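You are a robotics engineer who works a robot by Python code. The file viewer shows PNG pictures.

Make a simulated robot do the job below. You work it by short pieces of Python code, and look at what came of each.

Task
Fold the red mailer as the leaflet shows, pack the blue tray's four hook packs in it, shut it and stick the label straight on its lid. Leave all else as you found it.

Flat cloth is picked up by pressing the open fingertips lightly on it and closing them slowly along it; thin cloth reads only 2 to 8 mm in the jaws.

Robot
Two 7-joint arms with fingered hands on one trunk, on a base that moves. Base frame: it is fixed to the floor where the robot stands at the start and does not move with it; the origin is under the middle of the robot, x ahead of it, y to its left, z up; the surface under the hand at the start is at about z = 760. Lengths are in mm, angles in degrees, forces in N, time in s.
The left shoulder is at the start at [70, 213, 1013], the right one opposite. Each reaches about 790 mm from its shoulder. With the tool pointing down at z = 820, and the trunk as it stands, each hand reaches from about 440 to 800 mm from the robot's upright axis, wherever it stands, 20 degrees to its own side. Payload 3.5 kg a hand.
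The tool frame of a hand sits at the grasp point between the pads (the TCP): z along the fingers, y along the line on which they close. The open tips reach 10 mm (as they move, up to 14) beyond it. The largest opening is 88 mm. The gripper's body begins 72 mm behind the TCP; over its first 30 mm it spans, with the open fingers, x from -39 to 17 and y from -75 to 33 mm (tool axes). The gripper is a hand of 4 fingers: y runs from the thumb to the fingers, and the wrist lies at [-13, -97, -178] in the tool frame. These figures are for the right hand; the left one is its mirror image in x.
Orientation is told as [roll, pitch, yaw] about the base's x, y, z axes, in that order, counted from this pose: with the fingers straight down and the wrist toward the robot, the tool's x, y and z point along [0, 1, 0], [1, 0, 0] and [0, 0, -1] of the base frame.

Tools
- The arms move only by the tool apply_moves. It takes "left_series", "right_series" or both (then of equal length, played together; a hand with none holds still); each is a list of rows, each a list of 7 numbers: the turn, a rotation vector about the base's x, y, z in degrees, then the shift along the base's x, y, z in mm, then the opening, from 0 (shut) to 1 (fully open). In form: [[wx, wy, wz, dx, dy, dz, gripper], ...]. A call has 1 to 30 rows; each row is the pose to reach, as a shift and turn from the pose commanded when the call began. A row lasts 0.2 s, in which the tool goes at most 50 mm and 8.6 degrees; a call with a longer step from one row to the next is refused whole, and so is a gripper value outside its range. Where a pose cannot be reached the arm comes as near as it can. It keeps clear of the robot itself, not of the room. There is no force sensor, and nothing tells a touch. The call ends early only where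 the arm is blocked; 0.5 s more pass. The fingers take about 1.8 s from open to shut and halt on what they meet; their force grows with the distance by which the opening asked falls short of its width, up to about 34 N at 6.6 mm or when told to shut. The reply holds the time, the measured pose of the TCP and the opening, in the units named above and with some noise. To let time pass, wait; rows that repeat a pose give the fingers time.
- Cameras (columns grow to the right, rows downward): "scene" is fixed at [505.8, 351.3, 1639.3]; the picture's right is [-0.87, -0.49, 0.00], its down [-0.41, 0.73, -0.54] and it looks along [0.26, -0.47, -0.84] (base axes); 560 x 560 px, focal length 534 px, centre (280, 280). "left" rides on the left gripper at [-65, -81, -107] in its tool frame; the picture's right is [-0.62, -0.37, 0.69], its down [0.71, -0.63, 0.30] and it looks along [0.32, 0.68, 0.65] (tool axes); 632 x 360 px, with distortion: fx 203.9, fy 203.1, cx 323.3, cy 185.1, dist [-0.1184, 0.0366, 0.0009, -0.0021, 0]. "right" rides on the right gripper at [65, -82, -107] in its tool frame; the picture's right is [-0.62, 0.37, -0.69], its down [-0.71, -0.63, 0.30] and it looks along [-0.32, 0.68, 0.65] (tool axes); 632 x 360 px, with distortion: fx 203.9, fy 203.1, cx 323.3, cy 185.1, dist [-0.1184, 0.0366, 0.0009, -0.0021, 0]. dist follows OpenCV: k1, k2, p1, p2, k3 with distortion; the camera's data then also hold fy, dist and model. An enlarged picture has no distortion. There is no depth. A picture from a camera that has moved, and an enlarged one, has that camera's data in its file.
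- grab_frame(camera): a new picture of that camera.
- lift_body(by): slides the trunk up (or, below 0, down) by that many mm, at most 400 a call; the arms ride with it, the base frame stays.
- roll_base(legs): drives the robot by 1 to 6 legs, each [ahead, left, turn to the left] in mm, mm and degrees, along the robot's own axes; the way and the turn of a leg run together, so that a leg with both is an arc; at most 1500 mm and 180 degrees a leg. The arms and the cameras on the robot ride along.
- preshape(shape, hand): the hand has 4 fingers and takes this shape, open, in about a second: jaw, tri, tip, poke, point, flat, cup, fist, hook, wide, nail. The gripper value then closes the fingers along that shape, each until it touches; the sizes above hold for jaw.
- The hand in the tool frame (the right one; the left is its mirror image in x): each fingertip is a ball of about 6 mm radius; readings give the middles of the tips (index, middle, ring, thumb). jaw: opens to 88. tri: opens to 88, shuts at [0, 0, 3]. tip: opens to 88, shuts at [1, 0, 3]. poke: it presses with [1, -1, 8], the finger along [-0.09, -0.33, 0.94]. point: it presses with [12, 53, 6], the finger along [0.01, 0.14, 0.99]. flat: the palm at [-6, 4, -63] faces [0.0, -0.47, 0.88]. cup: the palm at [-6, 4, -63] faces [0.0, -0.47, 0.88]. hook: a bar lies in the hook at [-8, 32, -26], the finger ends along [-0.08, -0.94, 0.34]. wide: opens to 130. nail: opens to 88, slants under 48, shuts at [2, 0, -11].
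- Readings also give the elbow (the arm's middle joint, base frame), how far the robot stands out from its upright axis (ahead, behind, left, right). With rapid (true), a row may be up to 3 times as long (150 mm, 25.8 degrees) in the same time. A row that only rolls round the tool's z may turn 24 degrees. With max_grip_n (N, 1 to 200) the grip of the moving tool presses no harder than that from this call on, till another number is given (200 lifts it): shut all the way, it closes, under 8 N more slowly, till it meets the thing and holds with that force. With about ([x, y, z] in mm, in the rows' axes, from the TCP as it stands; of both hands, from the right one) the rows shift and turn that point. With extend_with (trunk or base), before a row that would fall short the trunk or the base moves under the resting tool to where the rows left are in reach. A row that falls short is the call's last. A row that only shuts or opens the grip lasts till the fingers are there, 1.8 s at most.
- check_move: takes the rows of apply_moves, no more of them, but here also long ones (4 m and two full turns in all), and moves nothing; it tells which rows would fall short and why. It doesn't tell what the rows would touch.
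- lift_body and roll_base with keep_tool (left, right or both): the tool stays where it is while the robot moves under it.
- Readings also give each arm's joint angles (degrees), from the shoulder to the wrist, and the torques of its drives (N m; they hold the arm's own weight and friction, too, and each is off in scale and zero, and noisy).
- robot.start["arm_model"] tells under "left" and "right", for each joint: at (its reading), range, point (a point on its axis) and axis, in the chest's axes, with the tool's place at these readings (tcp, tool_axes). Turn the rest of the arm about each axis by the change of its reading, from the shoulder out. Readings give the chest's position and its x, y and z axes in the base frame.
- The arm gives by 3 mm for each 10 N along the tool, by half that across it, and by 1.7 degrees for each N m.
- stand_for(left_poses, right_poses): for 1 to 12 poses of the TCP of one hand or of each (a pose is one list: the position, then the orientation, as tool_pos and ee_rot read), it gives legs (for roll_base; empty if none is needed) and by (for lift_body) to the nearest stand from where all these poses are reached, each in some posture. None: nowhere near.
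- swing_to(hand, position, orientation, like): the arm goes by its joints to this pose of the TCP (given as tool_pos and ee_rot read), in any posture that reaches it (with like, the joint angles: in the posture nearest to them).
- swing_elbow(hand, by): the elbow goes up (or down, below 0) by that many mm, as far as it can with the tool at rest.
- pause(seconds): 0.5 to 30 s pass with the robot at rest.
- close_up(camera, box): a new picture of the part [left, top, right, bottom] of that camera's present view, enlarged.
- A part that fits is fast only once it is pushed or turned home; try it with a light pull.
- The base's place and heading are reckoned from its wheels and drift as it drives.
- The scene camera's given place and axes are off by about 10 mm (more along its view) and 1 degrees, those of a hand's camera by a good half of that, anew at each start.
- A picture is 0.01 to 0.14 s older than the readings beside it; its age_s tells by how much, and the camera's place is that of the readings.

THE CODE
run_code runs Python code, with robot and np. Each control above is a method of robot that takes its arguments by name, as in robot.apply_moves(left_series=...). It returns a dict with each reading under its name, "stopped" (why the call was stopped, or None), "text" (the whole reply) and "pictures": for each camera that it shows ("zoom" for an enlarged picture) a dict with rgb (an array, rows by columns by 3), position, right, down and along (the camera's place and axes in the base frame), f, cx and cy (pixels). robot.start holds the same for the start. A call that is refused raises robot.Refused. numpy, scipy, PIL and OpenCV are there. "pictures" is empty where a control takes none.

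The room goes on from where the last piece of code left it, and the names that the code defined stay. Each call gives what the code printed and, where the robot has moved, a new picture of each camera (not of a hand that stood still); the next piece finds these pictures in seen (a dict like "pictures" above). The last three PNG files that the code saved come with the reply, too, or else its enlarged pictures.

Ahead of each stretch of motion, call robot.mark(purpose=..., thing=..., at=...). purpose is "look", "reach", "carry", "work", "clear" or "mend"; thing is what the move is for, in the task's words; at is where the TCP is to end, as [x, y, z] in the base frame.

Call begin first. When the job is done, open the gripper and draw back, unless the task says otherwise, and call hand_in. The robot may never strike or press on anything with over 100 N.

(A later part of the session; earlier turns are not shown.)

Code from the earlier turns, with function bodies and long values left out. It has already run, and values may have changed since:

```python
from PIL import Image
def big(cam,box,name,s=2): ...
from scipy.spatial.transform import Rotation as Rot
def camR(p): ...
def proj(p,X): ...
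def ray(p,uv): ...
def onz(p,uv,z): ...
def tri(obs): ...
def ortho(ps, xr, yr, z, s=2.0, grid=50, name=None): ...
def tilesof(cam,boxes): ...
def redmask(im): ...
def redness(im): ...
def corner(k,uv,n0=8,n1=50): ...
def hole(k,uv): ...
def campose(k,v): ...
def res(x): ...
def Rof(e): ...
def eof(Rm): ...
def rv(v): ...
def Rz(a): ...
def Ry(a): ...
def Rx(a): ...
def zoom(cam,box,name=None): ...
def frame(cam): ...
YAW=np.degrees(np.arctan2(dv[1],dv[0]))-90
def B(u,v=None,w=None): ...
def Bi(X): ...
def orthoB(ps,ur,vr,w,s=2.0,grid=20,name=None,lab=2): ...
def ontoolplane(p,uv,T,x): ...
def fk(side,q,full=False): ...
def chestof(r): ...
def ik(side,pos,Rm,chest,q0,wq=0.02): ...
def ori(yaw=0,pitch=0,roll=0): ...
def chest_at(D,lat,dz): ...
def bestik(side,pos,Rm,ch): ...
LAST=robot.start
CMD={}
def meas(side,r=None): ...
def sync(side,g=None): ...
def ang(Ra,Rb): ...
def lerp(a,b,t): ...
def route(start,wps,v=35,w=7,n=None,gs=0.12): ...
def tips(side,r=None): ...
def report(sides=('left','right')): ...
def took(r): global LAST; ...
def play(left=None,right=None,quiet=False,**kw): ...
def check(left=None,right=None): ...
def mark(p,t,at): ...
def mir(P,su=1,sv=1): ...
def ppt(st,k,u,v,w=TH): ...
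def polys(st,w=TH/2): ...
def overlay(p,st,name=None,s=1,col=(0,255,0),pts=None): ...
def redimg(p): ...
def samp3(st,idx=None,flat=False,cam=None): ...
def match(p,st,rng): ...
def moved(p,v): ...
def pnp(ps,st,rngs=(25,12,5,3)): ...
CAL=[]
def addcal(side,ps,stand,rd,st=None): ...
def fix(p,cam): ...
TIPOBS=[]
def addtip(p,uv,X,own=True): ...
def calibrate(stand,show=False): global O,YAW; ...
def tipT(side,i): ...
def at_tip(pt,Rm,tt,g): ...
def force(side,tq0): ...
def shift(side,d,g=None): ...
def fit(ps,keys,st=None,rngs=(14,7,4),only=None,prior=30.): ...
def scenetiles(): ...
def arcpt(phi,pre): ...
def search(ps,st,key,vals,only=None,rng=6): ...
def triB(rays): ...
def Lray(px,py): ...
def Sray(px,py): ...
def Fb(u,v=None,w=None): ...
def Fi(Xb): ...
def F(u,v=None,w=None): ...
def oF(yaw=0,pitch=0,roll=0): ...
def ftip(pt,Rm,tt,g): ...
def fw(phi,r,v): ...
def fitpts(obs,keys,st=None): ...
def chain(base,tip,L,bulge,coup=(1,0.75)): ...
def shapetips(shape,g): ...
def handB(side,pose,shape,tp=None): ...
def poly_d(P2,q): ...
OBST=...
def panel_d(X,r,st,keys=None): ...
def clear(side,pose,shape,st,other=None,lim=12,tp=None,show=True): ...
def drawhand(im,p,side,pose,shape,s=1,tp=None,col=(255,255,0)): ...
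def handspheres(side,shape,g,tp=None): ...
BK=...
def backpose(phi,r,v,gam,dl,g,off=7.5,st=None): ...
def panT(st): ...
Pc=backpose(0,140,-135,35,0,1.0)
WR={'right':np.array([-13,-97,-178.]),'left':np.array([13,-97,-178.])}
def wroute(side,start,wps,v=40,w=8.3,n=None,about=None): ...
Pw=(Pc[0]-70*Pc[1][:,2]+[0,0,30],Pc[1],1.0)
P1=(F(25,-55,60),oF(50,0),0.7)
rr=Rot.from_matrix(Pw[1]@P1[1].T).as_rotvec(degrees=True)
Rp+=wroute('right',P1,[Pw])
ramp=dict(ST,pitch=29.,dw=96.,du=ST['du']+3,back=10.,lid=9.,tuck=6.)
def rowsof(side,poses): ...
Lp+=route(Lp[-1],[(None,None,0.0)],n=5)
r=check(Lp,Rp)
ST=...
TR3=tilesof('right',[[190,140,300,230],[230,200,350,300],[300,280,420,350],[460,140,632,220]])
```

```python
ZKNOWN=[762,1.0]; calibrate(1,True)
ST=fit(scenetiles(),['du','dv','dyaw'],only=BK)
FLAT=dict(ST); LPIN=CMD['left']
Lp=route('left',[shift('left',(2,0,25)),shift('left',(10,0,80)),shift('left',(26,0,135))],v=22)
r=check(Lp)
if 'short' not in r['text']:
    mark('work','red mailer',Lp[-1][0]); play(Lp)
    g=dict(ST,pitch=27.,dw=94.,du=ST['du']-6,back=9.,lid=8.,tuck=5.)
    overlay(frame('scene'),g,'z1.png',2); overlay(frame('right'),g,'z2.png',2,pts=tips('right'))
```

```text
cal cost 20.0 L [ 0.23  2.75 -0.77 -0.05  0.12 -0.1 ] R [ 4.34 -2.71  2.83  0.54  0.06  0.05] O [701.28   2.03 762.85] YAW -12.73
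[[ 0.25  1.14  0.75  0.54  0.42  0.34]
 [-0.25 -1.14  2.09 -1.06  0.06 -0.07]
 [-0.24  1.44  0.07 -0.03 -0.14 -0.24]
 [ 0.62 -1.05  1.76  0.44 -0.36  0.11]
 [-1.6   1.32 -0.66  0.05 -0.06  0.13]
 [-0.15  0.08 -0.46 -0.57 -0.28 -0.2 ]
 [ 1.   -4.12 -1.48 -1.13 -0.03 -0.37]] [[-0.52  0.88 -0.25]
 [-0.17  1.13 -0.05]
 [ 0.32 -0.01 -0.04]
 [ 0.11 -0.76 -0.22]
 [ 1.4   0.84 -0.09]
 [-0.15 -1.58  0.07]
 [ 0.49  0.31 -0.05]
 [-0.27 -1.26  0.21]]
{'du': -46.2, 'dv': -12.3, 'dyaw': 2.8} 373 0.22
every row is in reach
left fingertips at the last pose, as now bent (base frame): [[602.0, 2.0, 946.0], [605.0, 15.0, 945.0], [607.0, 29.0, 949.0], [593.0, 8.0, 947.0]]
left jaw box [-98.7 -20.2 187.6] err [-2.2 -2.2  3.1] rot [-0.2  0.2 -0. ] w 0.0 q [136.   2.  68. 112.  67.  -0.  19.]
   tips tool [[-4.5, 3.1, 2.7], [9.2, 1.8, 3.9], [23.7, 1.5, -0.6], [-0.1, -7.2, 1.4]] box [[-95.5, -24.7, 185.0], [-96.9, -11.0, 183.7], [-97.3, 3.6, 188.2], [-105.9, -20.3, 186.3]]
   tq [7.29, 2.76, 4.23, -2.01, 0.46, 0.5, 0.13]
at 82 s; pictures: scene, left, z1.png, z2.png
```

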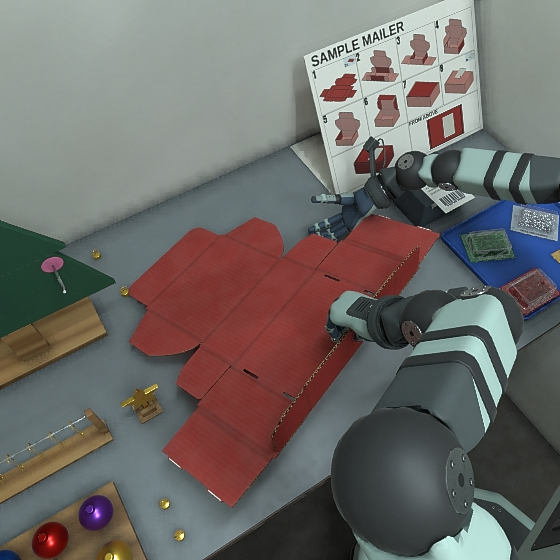

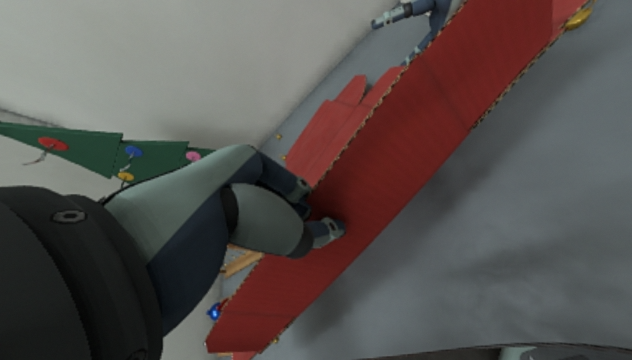

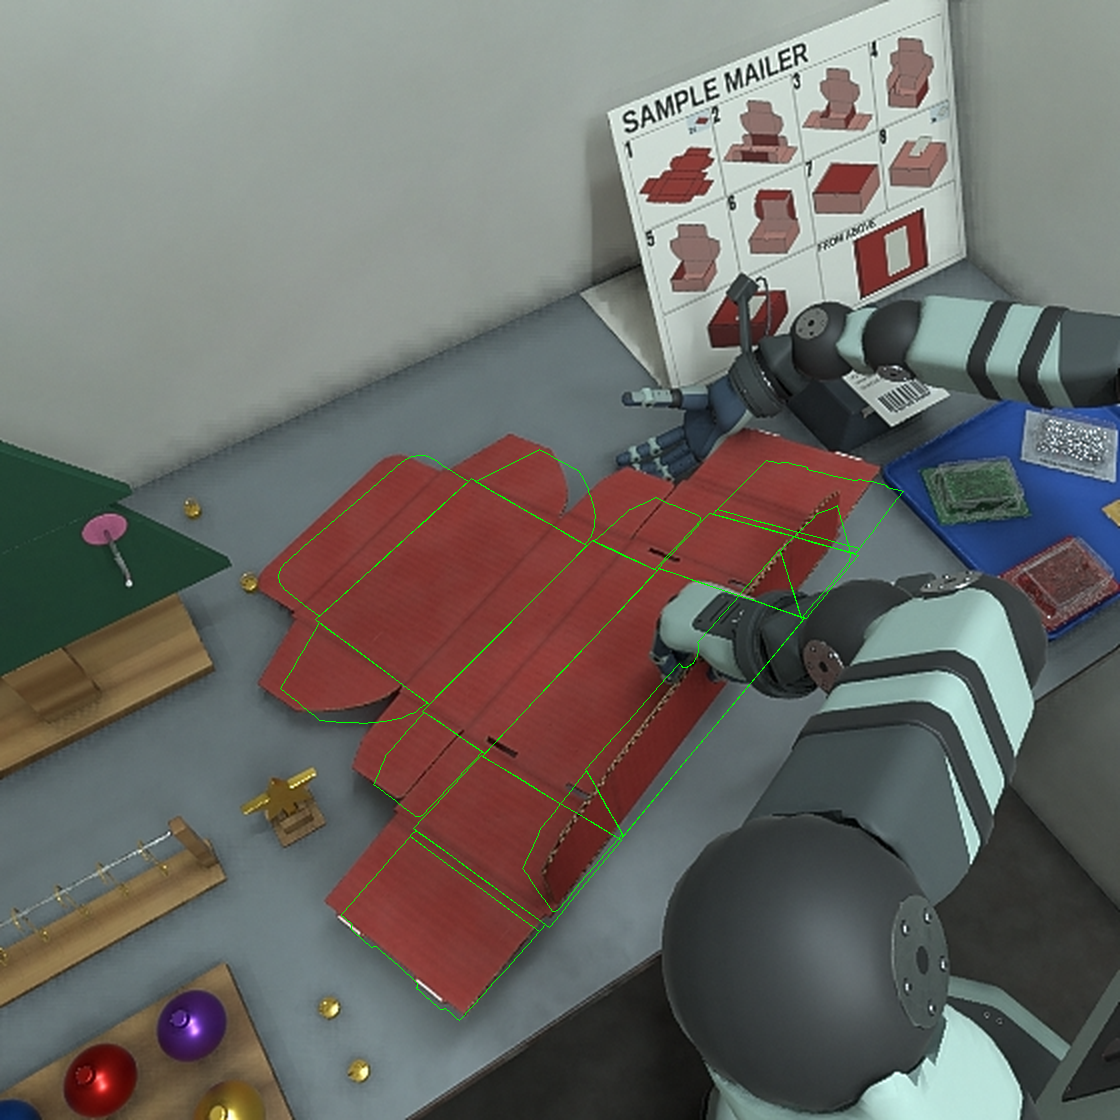

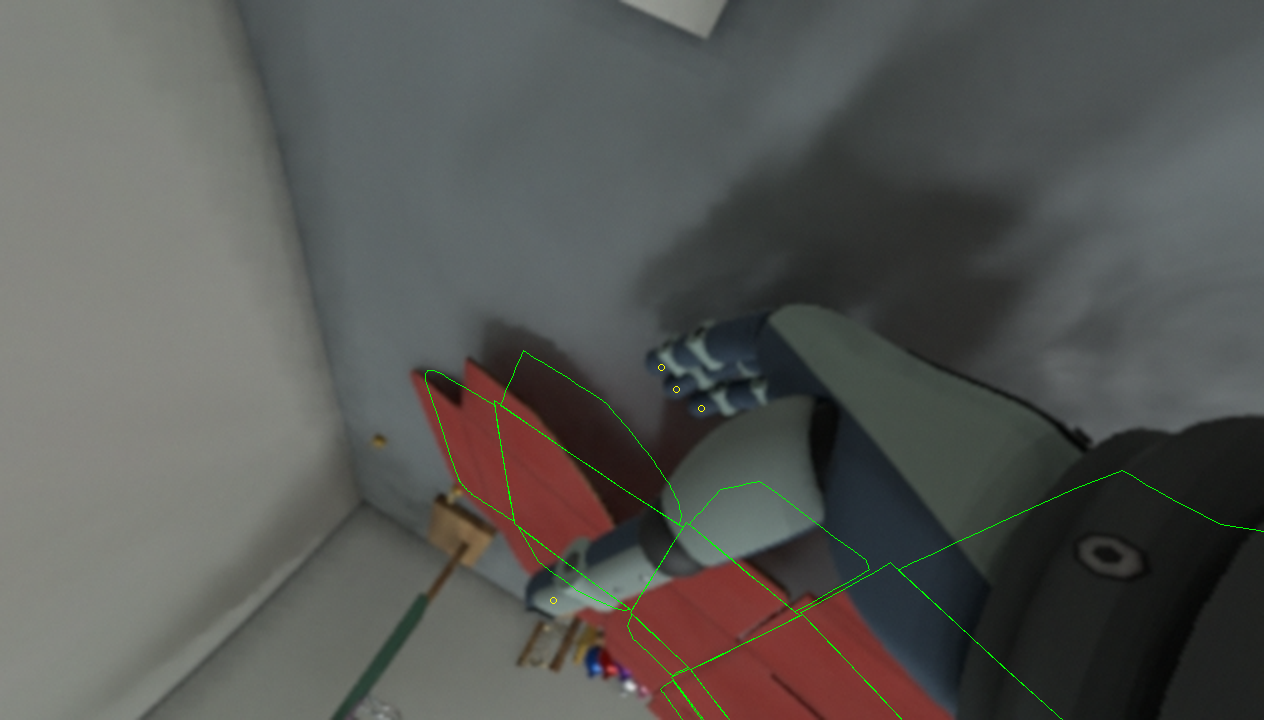

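```python
fs=frame('scene'); fr=frame('right')
obs=[(fs,'wingR',(279,-175.4,1),(510/2,434/2)),(fs,'wingR',(224.3,-175.4,1),(552/2,450/2)),(fs,'wingL',(279,175.4,1),(259/2,684/2)),(fs,'wingL',(224.3,175.4,1),(297/2,708/2)),
(fs,'inL',(72.6,278.7,1),(326/2,902/2)),(fs,'inL',(-72.6,278.7,1),(463/2,1011/2)),(fs,'inR',(-72.6,-278.7,1),(881/2,467/2)),(fs,'eBL',(138.8,188.2,1),(352/2,767/2)),(fs,'floor',(41.5,110.9,1),(502/2,747/2)),(fs,'floor',(41.5,-110.9,1),(664/2,555/2)),
(fr,'wingR',(279,-175.4,1),(469/2,358/2)),(fr,'eBR',(83,-187,1),(790/2,595/2))]
g=fitpts(obs,['du','dv','dw','dyaw','pitch','roll'],dict(g,back=3.,lid=3.,tuck=2.))
ts=scenetiles(); tr_=tilesof('right',[[190,160,320,280],[280,260,460,360]])
g=fit(ts+tr_,['du','dv','dw','dyaw','pitch','roll','back','lid','tuck','outL','outR'],g,only=BK+['outL','outR'],prior=10)
overlay(fs,g,'z1.png',2); overlay(fr,g,'z2.png',2)
big('scene',[105,265,155,315],'z3.png',1)
print(ppt(g,'wingR',218,-135,0),ppt(g,'wingR',170,-135,0),ppt(g,'tuck',383,80,0),ppt(g,'tuck',383,-80,0),ppt(g,'eBR',139,-188,0),ppt(g,'floor',-78.5,0,0))
```

```text
{'du': -33.5, 'dv': -12.9, 'dw': 109.2, 'dyaw': 5.4, 'pitch': 20.8, 'roll': -0.0} [ 0.5  0.  -0.   0.4  0.  -0.7  0.7  1.   0.  -0.7 -0.9 -0.5 -0.8 -0.8  0.9  0.4 -0.2 -0.   0.   0.7 -0.4  1.5  0.4 -0.6]
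{'du': -34.4, 'dv': -11.1, 'dw': 107.3, 'dyaw': 5.4, 'pitch': 18.2, 'roll': -0.2, 'back': 1.1, 'lid': 1.1, 'tuck': 0.1, 'outL': 0.1, 'outR': 0.0} 485 0.41
[ 185.9  -125.78   43.5 ] [ 139.96 -130.15   56.71] [323.25 103.26  -2.62] [338.57 -56.    -2.05] [ 115.45 -185.72   65.76] [-108.64  -18.16  131.8 ]
at 90 s; pictures: z1.png, z2.png, z3.png
```

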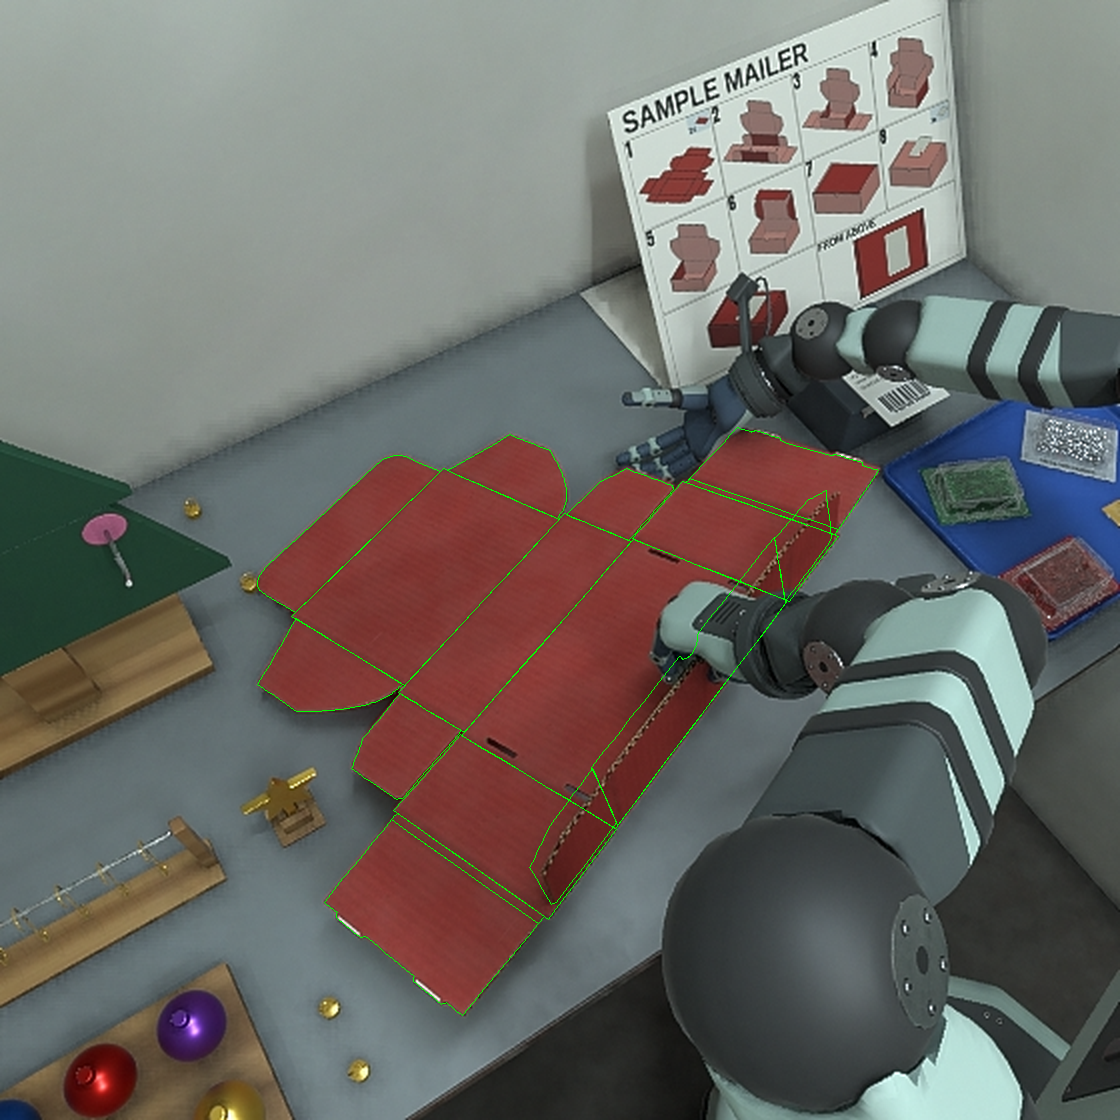

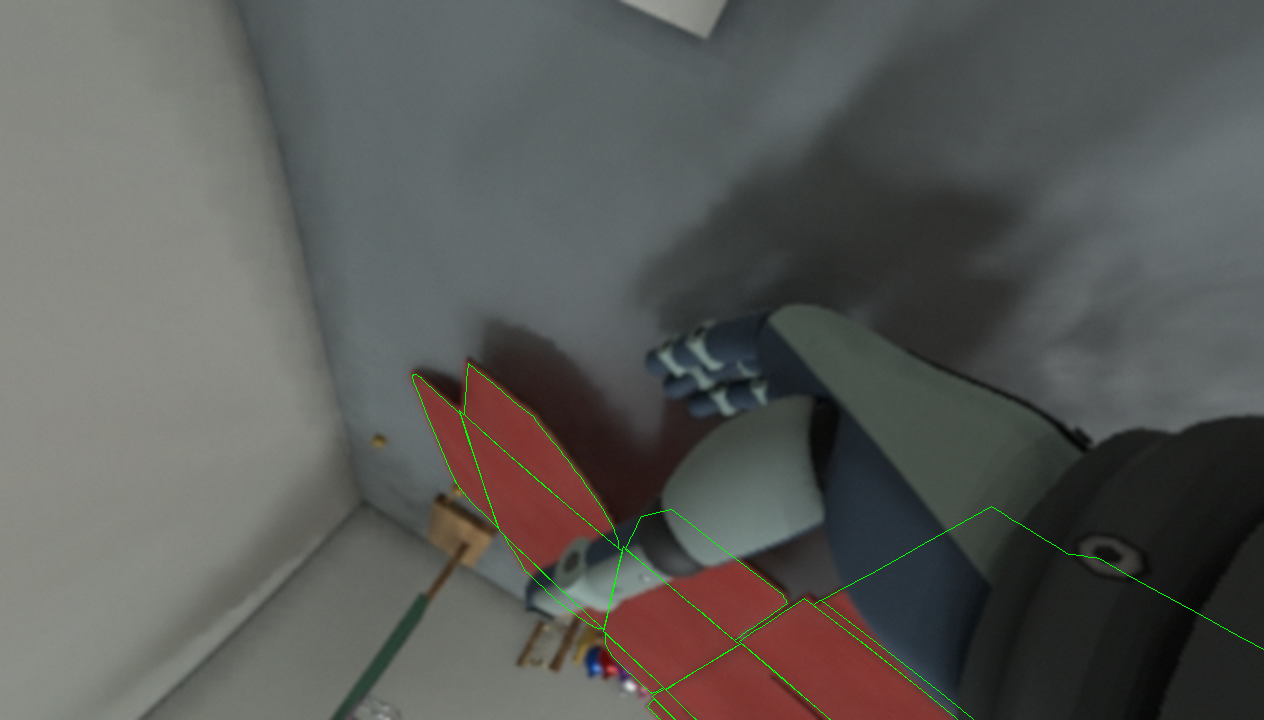

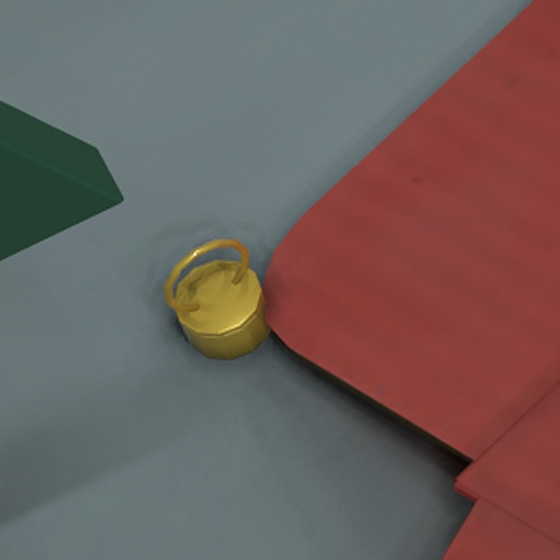

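```python
RAMP=dict(g); ST.update(du=-51.,dv=-14.,dyaw=0.)
def yawed(P,a,d=(0,0,0),g=None): return (P[0]+Rz(YAW)@np.array(d,float),Rz(a)@P[1],P[2] if g is None else g)
Pin=backpose(0,135,-134,33,0,0.9,off=-16)
ramp2=dict(RAMP,dyaw=0.,du=RAMP['du']-12,dv=RAMP['dv']-6)
Rp=[CMD['right']]*2+route('right',[(CMD['right'][0]+[0,0,-4],None,None),Pin],v=16)
for P in Rp[2::2]+[Rp[-1]]: clear('right',P,'jaw',ramp2,lim=10)
Lp=route('left',[yawed(CMD['left'],-5.5,(-12,0,-6))],n=4); Lp+=[Lp[-1]]*(len(Rp)-len(Lp)-1)
Lp+=route(Lp[-1],[yawed(LPIN,-5.5,(-5,0,12))],v=25); Lp+=route(Lp[-1],[yawed(LPIN,-5.5,(-5,0,1))],v=6)
r=check(Lp,Rp)
if 'short' not in r['text']:
    mark('reach','lid of the red mailer',Pin[0]); play(Lp,Rp)
    ts=scenetiles(); tr_=tilesof('right',[[190,160,320,280],[280,260,460,360]])
    g=fit(ts+tr_,['du','dv','dw','dyaw','pitch','roll','back','wingR'],dict(ST,dw=5.,pitch=-3.,roll=-1.),rngs=(25,14,7,4),only=BK+['outL','outR'],prior=10)
    overlay(frame('scene'),g,'z1.png',2); overlay(frame('right'),g,'z2.png',2)
```

```text
right table:mid1 7,prox1 9,tip1 10
    right table:mid1 6,prox1 6,tip1 9
    right eBR:palm 1 | wingR:prox0 7,mid0 10 | table:prox1 4,mid1 4,tip1 7
    right eBR:palm 1 | wingR:prox0 7,mid0 10 | table:prox1 4,mid1 4,tip1 7
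every row is in reach
left fingertips at the last pose, as now bent (base frame): [[573.0, 9.0, 812.0], [576.0, 21.0, 811.0], [579.0, 36.0, 815.0], [564.0, 16.0, 813.0]]
right fingertips at the last pose, as now bent (base frame): [[834.0, -190.0, 776.0], [825.0, -179.0, 775.0], [813.0, -171.0, 775.0], [830.0, -187.0, 875.0]]
left jaw box [-129.6  -18.7   53.6] err [-2.2 -0.8  3.1] rot [-0.2 -0.2 -0.1] w 0.0 q [121.  -6.  58. 119.  62.  22.  27.]
   tips tool [[-4.5, 1.9, 3.7], [8.1, 2.0, 3.0], [23.9, -0.7, -0.5], [-0.2, -8.3, 2.4]] box [[-128.1, -23.4, 50.0], [-126.9, -10.9, 50.6], [-128.1, 5.1, 54.1], [-137.9, -18.2, 51.2]]
   tq [7.95, 2.48, 4.18, -0.8, 0.42, 0.14, 0.08]
right jaw box [ 167.4 -156.8   63.2] err [-0.9 -1.1  0.9] rot [ 0.1  0.3 -0.3] w 81.2 q [ 88.  28.  55.  46.   2. -39.  91.]
   tips tool [[5.4, 45.0, 3.7], [-9.5, 46.0, 2.4], [-22.7, 46.1, 0.3], [0.5, -46.2, 1.8]] box [[173.7, -156.6, 18.2], [160.5, -149.5, 17.3], [148.3, -144.0, 17.3], [169.0, -155.7, 109.4]]
   tq [17.22, -0.55, 4.96, -2.48, -1.21, 0.09, 0.07]
{'du': -51.8, 'dv': -10.9, 'dw': 5.5, 'dyaw': 5.1, 'pitch': -1.7, 'roll': -1.7, 'back': 3.9, 'wingR': 1.9} 473 0.42
at 95 s; pictures: scene, right, left, z1.png, z2.png
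```

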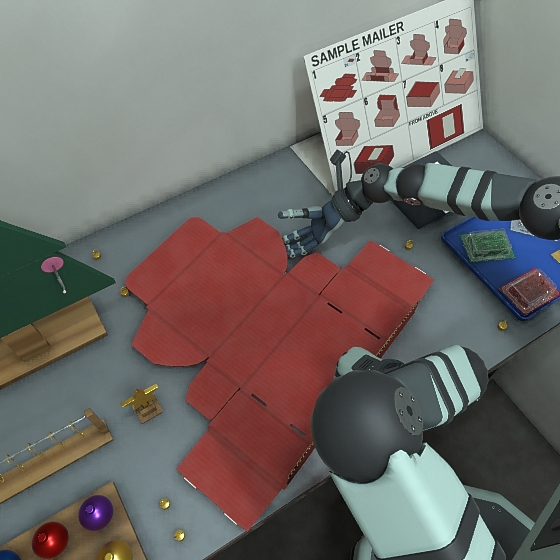

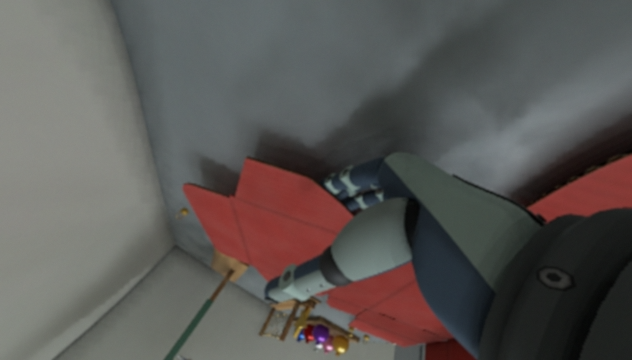

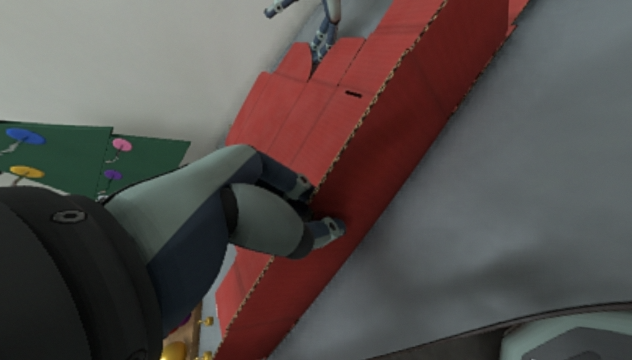

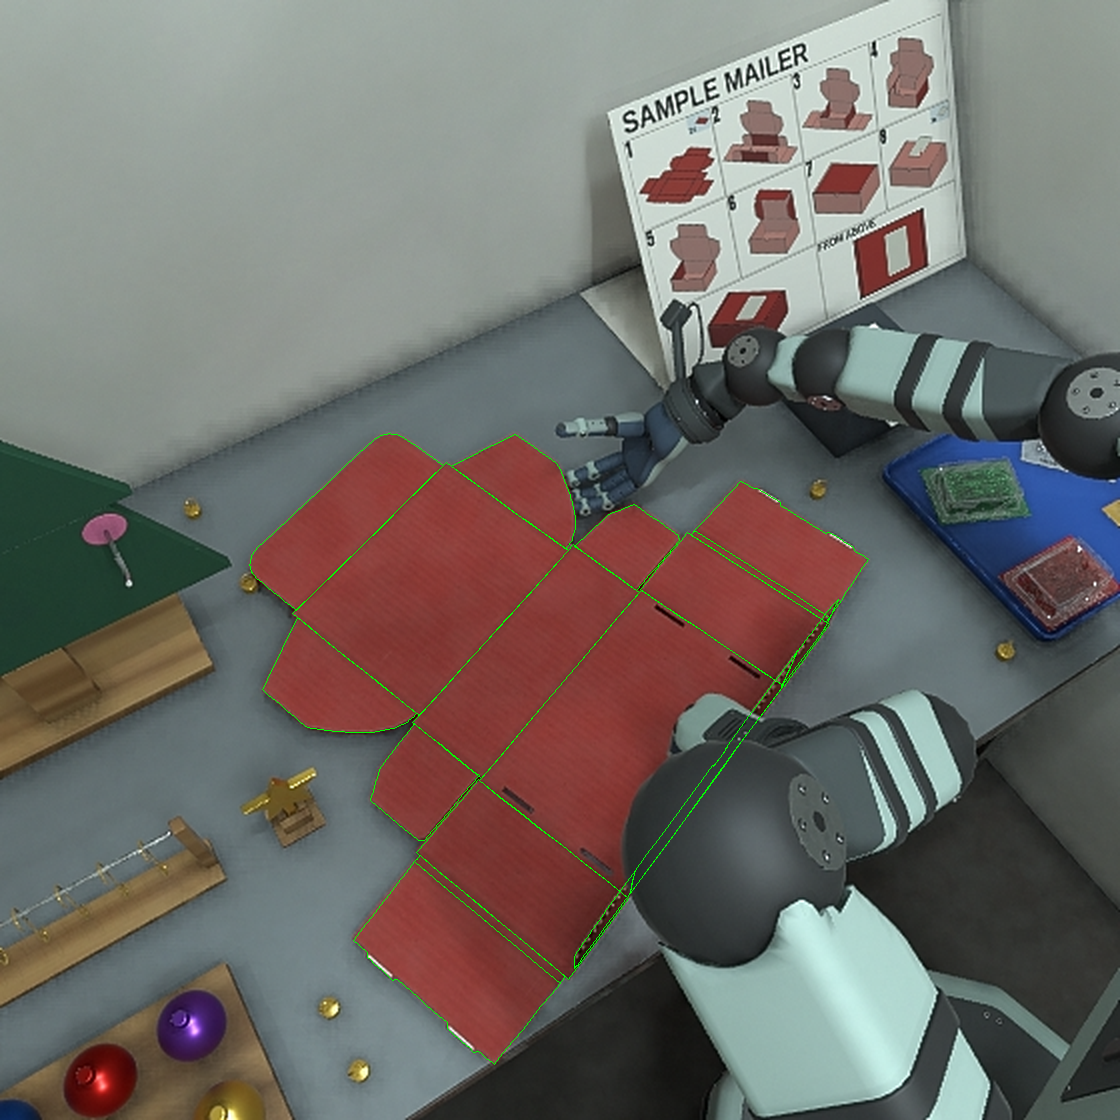

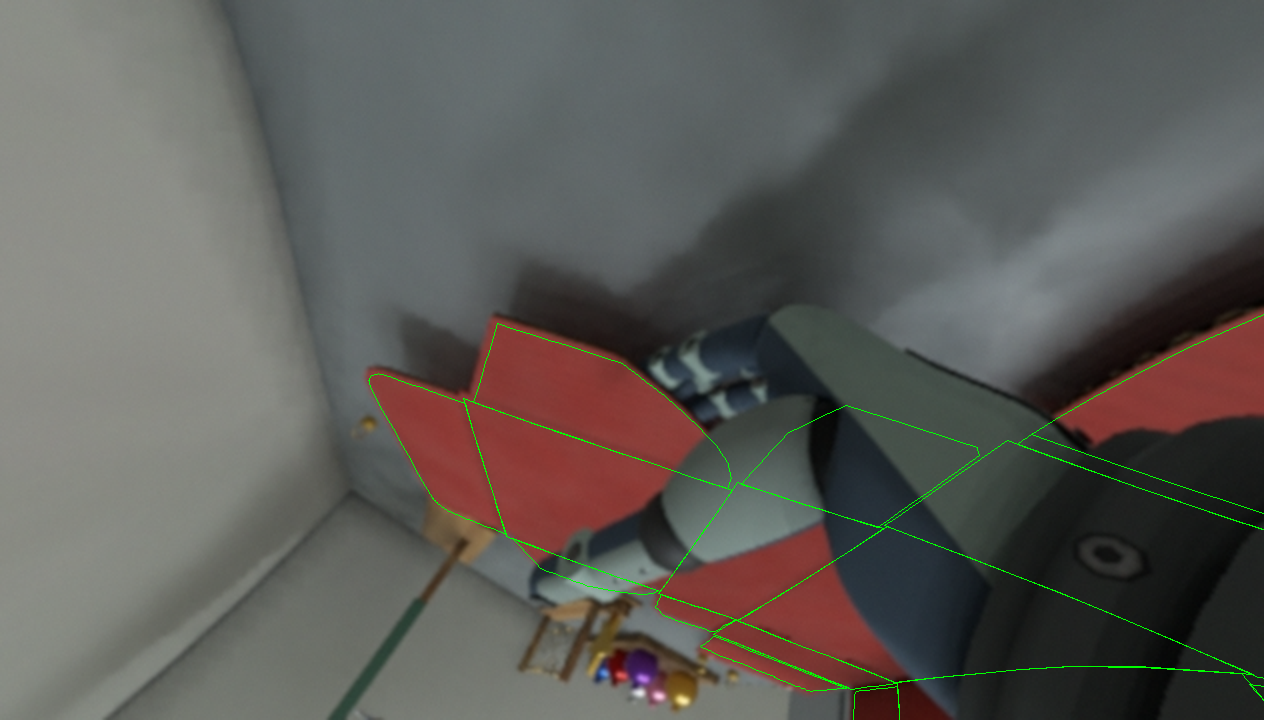

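```python
ST.update(du=g['du'],dv=g['dv'],dyaw=g['dyaw']); G2=dict(g)
Pin2=backpose(0,133,-134,30,0,0.9,off=-19)
print(Bi(Pin2[0])-Bi(CMD['right'][0]))
clear('right',Pin2,'jaw',G2,lim=10)
Rp=route('right',[Pin2],n=3)
r=check(None,Rp)
if 'short' not in r['text']:
    play(None,Rp)
    ts=scenetiles(); tr_=tilesof('right',[[190,160,320,280],[280,260,460,360]])
    g=fit(ts+tr_,['du','dv','dw','dyaw','pitch','roll','back','wingR'],G2,rngs=(14,7,4),only=BK+['outL','outR'],prior=10)
    overlay(zoom('scene',[240,190,340,290]),g,'z1.png',2,pts=tips('right')); big('scene',[105,265,155,315],'z3.png',1)
```

```text
[ 9.32 23.24  3.  ]
    right wingR:mid0 -8,mid2 -6,prox0 -4,tip2 -3 | table:prox1 7,mid1 7
every row is in reach
right fingertips at the last pose, as now bent (base frame): [[850.0, -167.0, 783.0], [838.0, -159.0, 782.0], [825.0, -153.0, 782.0], [845.0, -165.0, 874.0]]
t: 96.4
left_tool_pos: [570.7, 12.7, 816.5]
left_ee_rot: [-0.1, 0.0, -17.7]
left_width: 0.0
left_shape: jaw
left_fingertips: [[-6.6, 3.2, 3.5], [8.7, 1.0, 3.2], [23.1, -2.0, -1.3], [-0.2, -8.3, 2.4]]
left_joint angles: [120.9, -5.6, 57.6, 119.0, 61.6, 22.1, 26.8]
left_joint torques: [7.87, 1.97, 4.29, -0.72, 0.2, 0.38, 0.03]
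left_elbow: [521.1, 207.2, 1208.2]
right_tool_pos: [843.7, -169.1, 827.1]
right_ee_rot: [-29.1, 89.7, -157.8]
right_width: 81.2
right_shape: jaw
right_fingertips: [[5.2, 46.3, 3.4], [-9.5, 46.0, 2.4], [-23.2, 45.3, 0.8], [0.5, -46.2, 1.8]]
right_joint angles: [81.2, 15.5, 56.0, 19.4, -0.1, -57.4, 89.3]
right_joint torques: [18.19, 0.28, 3.24, -2.42, -1.09, 0.09, 0.06]
right_elbow: [448.5, -215.2, 1009.9]
right hand out of reach, approached as far as the arm can: row 3 (row 3: the arm is stretched; short by 3.0 mm and 1.0 degrees)
right joints allow a turn about the t
right jaw box [ 176.6 -135.6   64.2] err [-0.9 -3.1 -1.1] rot [-0.2  0.2 -1.1] w 81.2 q [ 81.  16.  56.  19.  -0. -57.  89.]
   tips tool [[5.2, 46.3, 3.4], [-9.5, 46.0, 2.4], [-23.2, 45.3, 0.8], [0.5, -46.2, 1.8]] box [[182.6, -134.9, 17.9], [168.9, -129.4, 18.3], [155.9, -124.8, 19.0], [178.1, -134.0, 110.4]]
   tq [18.19, 0.28, 3.24, -2.42, -1.09, 0.09, 0.06]
Traceback (most recent call last):
  File "code56", line 9, in <module>
    play(None,Rp)
    ~~~~^^^^^^^^^
  File "code13", line 48, in play
    print(r['text'][:900]); report(D.keys()); raise RuntimeError('move did not end as asked')
                                              ^^^^^^^^^^^^^^^^^^^^^^^^^^^^^^^^^^^^^^^^^^^^^^^
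RuntimeError: move did not end as asked
at 96 s; pictures: scene, right
```

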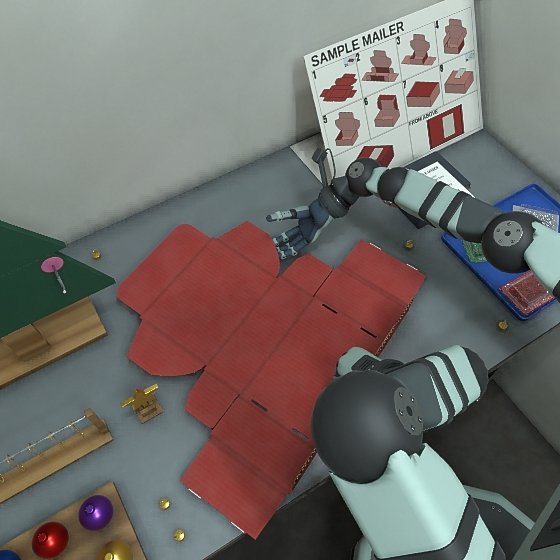

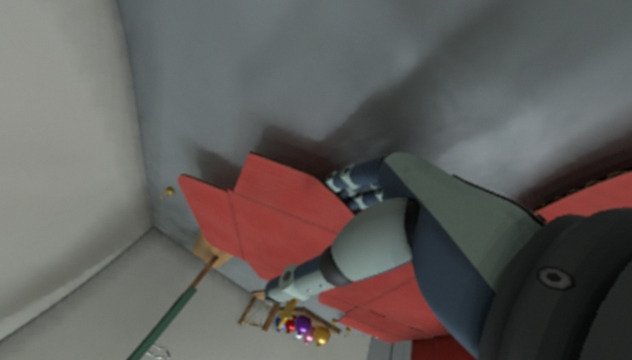

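```python
ts=scenetiles(); tr_=tilesof('right',[[170,140,320,280],[280,260,460,360]])
g=fit(ts+tr_,['du','dv','dw','dyaw','pitch','roll','back','wingR'],dict(G2,dyaw=9.5,dv=-5),rngs=(20,14,7,4),only=BK+['outL','outR'],prior=10)
overlay(zoom('scene',[90,200,340,400]),g,'z1.png',2,pts=tips('right')); big('scene',[100,265,160,325],'z2.png',1); big('right',[160,180,260,280],'z3.png',2)
print([ppt(g,'tuck',*q,0).round(1) for q in ((383,80),(361,101.7),(320,101.7),(383,-80))])
T_=panT(g)['wingR']; print((Bi(tips('right'))-T_[1])@T_[0])
```

```text
{'du': -52.3, 'dv': -5.9, 'dw': 6.0, 'dyaw': 8.4, 'pitch': -2.4, 'roll': -1.6, 'back': 2.9, 'wingR': 2.7} 452 0.3
[array([313.6, 129.3,  35.3]), array([288.8, 147.6,  32.7]), array([248.4, 141.5,  28.9]), array([336.8, -28.9,  39.8])]
[[ 213.58 -161.41  -11.08]
 [ 200.98 -154.05   -9.01]
 [ 188.9  -147.78   -6.67]
 [ 217.84 -166.74   81.3 ]]
at 96 s; pictures: z1.png, z2.png, z3.png
```

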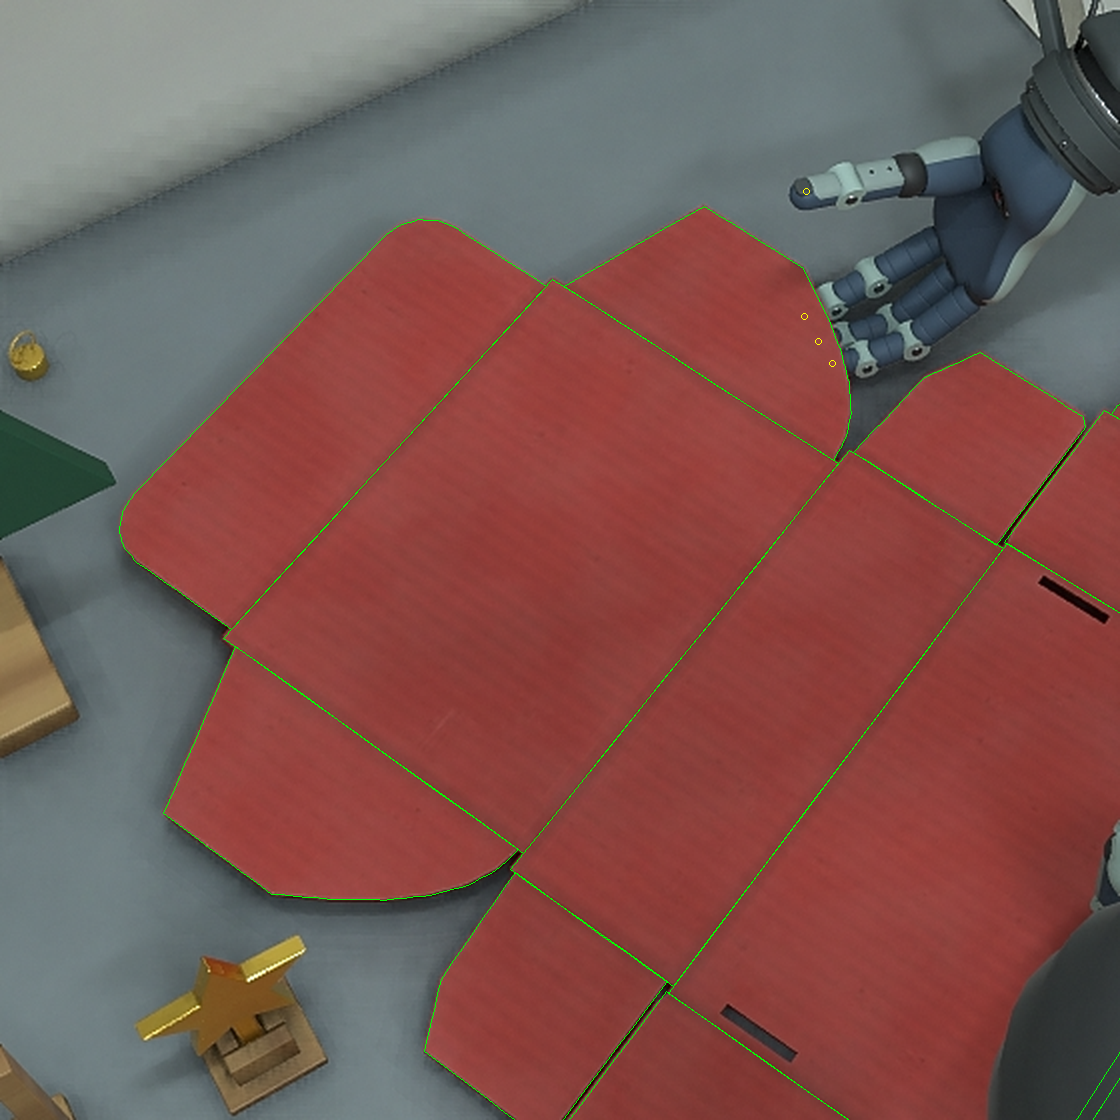

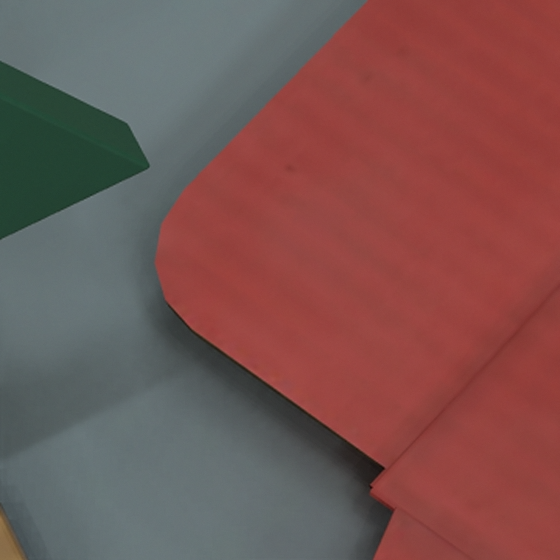

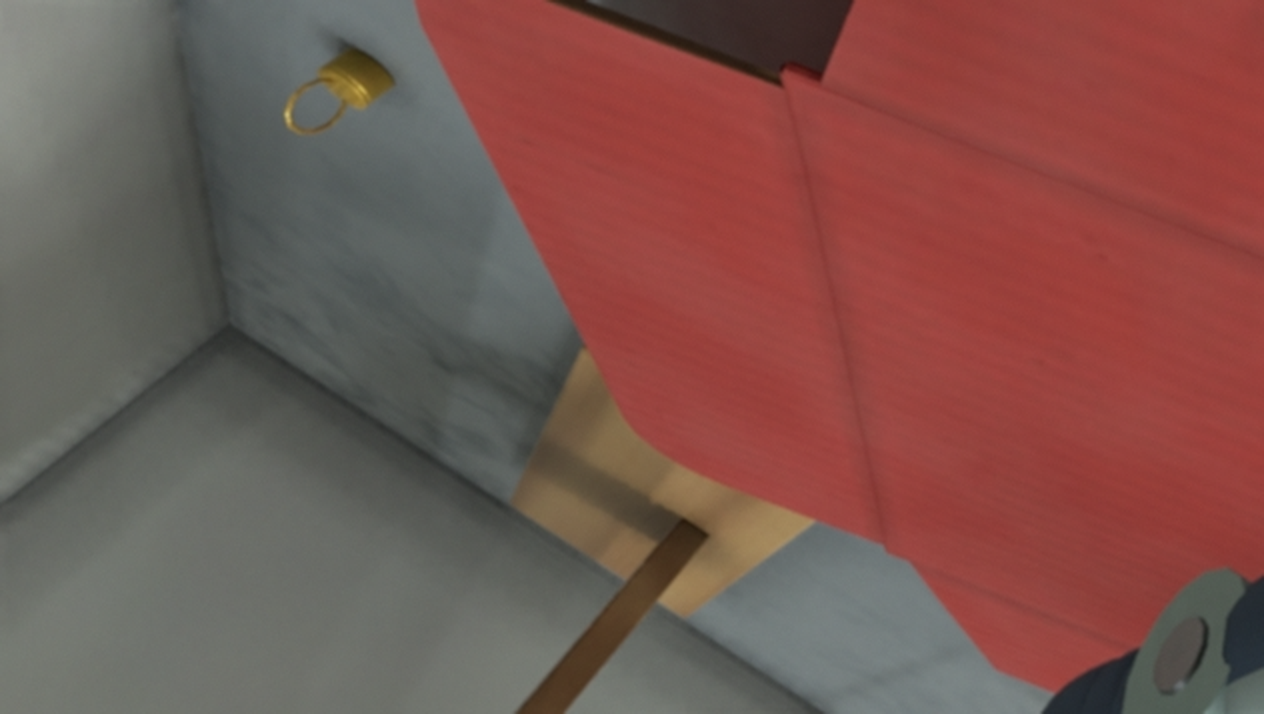

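```python
def rayB(p,uv): return Bi(p['position']),ray(p,uv)@Rz(YAW)
def calray(c,p,uv):
    dc=camR(p)@ray(p,uv); return c['pos'],dc@c['R']
s0=fix(robot.start['pictures']['scene'],'scene'); l0=robot.start['pictures']['left']
ps=zoom('scene',[100,265,160,325])
Image.fromarray(l0['rgb'][0:110,200:330]).resize((1300,1100),Image.BICUBIC).save('z1.png')
pl=zoom('left',[100,100,260,220]); Image.fromarray(pl['rgb']).resize((1264,714)).save('z2.png')
print(triB([rayB(ps,(149,166)),calray(CAL[0],l0,(297.5,16.5))]))
```

```text
[271.66 144.26 111.7 ]
at 96 s; pictures: z1.png, z2.png
```

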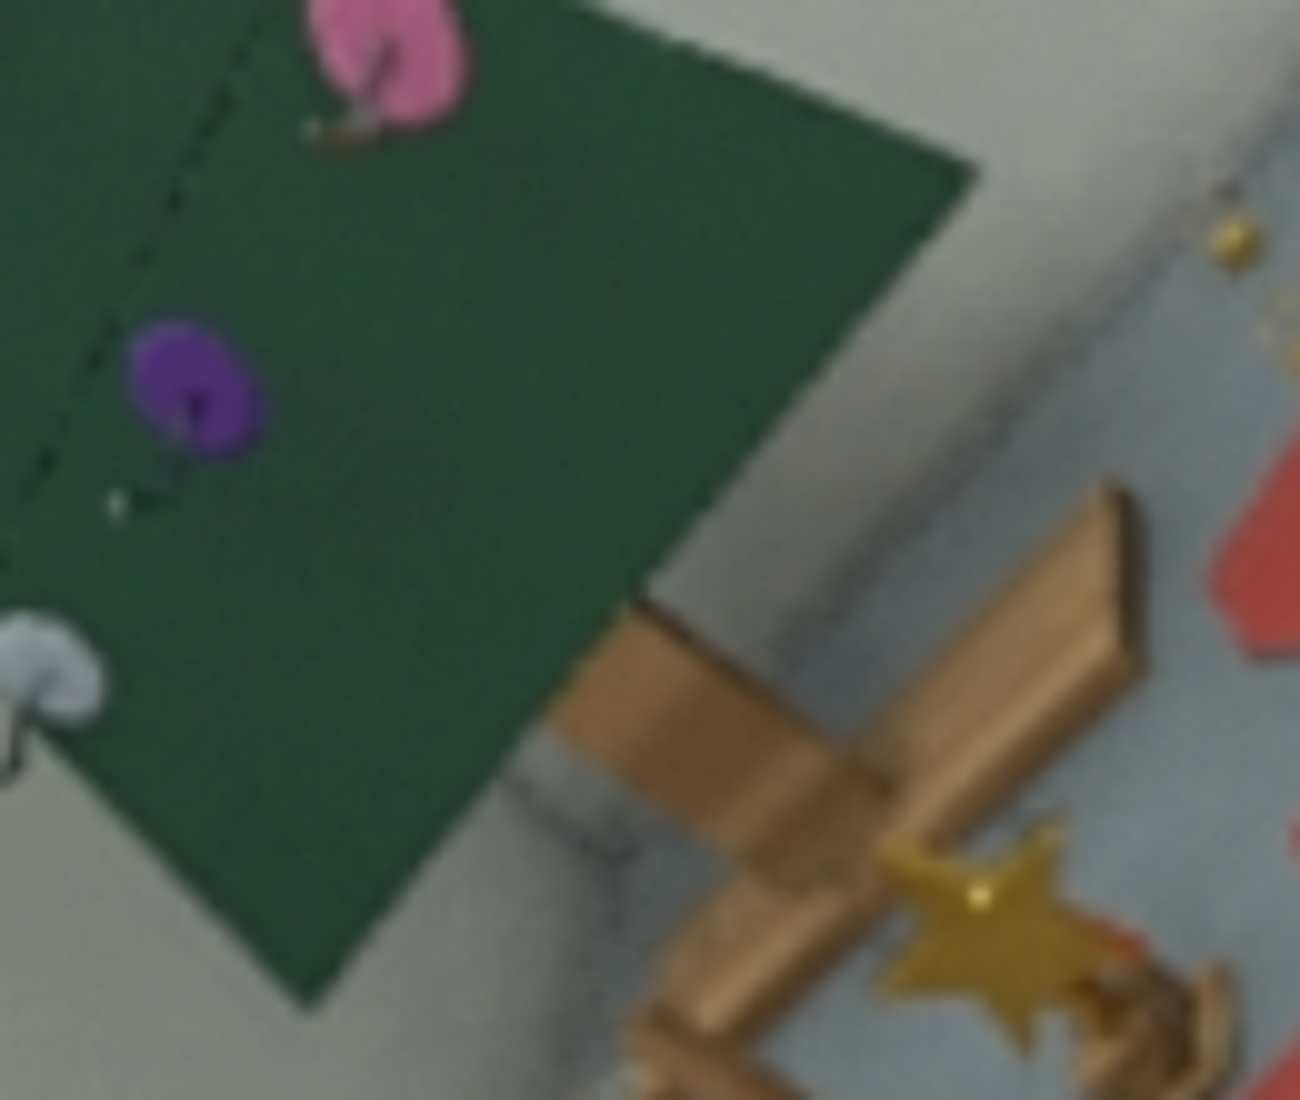

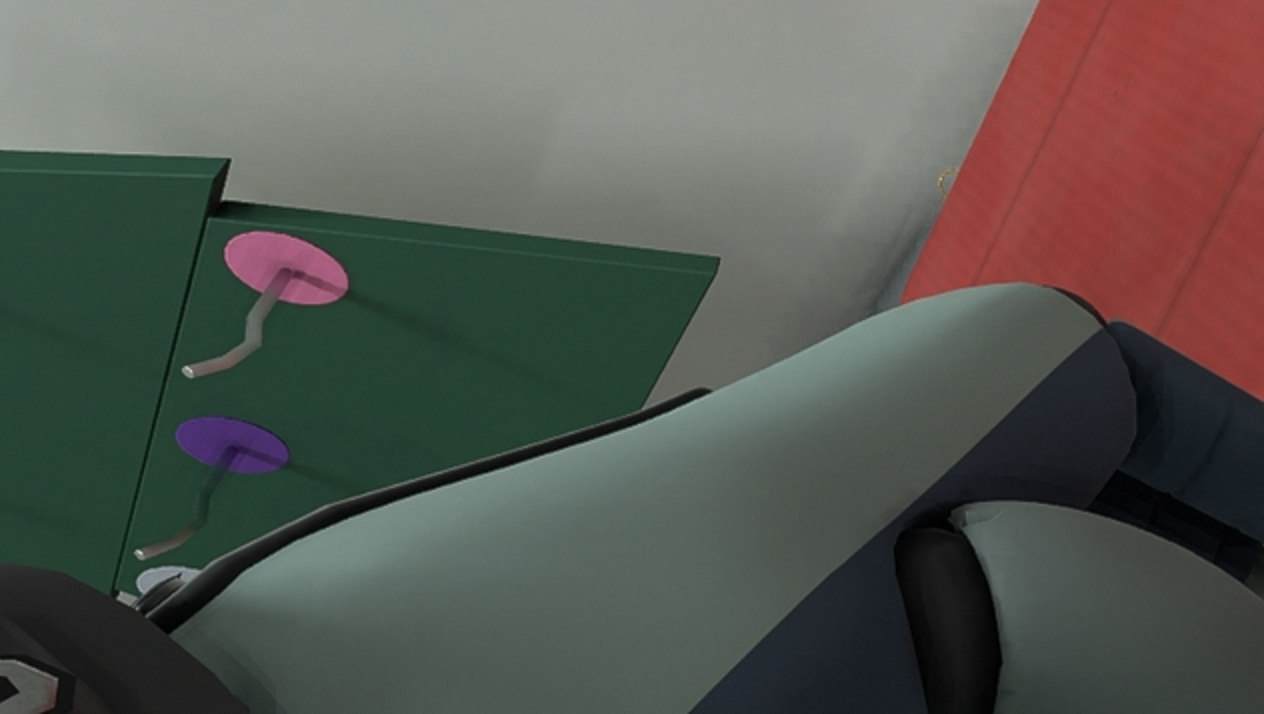

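```python
OBST['tree']=[(277,150,115,7),(282,170,130,15),(290,200,160,30)]
sync('right'); piv=meas('left')[0]
def about(P,piv,a,d=(0,0,0)): return (piv+Rz(a)@(P[0]-piv)+Rz(YAW)@np.array(d,float),Rz(a)@P[1],P[2])
c=CMD['right']
Rp=[about(c,piv,-6*t,(7*t,-1*t,5*min(1,2*t))) for t in (0.15,0.35,0.6,0.8,1.0)]
Lp=route('left',[yawed(CMD['left'],-7)],n=4)
r=check(Lp,Rp)
if 'short' not in r['text']:
    mark('mend','red mailer',Rp[-1][0]); play(Lp,Rp)
    ts=scenetiles(); tr_=tilesof('right',[[170,140,320,280],[280,260,460,360]])
    g=fit(ts+tr_,['du','dv','dw','dyaw','pitch','roll','back','wingR'],dict(g,dyaw=2.5,dv=-14),rngs=(20,14,7,4),only=BK+['outL','outR'],prior=10)
    overlay(zoom('scene',[90,200,340,400]),g,'z1.png',2,pts=tips('right')); big('scene',[105,265,155,315],'z2.png',1)
    T_=panT(g)['wingR']; print((Bi(tips('right'))-T_[1])@T_[0])
```

```text
every row is in reach
left fingertips at the last pose, as now bent (base frame): [[571.0, 6.0, 811.0], [576.0, 21.0, 812.0], [579.0, 35.0, 816.0], [564.0, 15.0, 813.0]]
right fingertips at the last pose, as now bent (base frame): [[833.0, -201.0, 787.0], [823.0, -191.0, 787.0], [812.0, -183.0, 787.0], [829.0, -198.0, 879.0]]
left jaw box [-131.1  -17.3   53.1] err [-3.6  0.6  2.6] rot [ 0.1 -0.1  0.3] w 0.0 q [121.  -2.  57. 121.  57.  25.  18.]
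   tips tool [[-6.6, 3.2, 3.5], [8.7, 1.0, 3.2], [23.1, -2.0, -1.3], [-0.2, -8.3, 2.4]] box [[-129.3, -24.4, 49.6], [-128.3, -9.0, 50.0], [-128.3, 5.7, 54.5], [-139.2, -15.8, 50.7]]
   tq [7.66, 2.28, 4.39, -0.7, 0.22, 0.23, 0.07]
right jaw box [ 168.9 -168.8   71. ] err [-0.8 -0.8  1.8] rot [ 0.  -0.1 -0.1] w 81.2 q [ 88.  28.  55.  43.   2. -43.  90.]
   tips tool [[5.2, 46.3, 3.4], [-9.5, 46.0, 2.4], [-23.3, 46.5, 0.7], [0.5, -46.2, 1.8]] box [[174.9, -168.8, 24.7], [162.0, -161.8, 25.1], [149.4, -155.9, 24.6], [170.4, -167.4, 117.2]]
   tq [17.22, -0.59, 4.81, -2.59, -1.12, -0.01, 0.07]
{'du': -51.5, 'dv': -14.7, 'dw': 6.8, 'dyaw': 2.3, 'pitch': -3.6, 'roll': -1.8, 'back': 3.0, 'wingR': 2.6} 454 0.34
[[ 220.43 -162.65  -10.98]
 [ 207.87 -155.31   -8.65]
 [ 195.55 -149.     -7.23]
 [ 226.5  -168.21   81.28]]
at 98 s; pictures: scene, right, left, z1.png, z2.png
```

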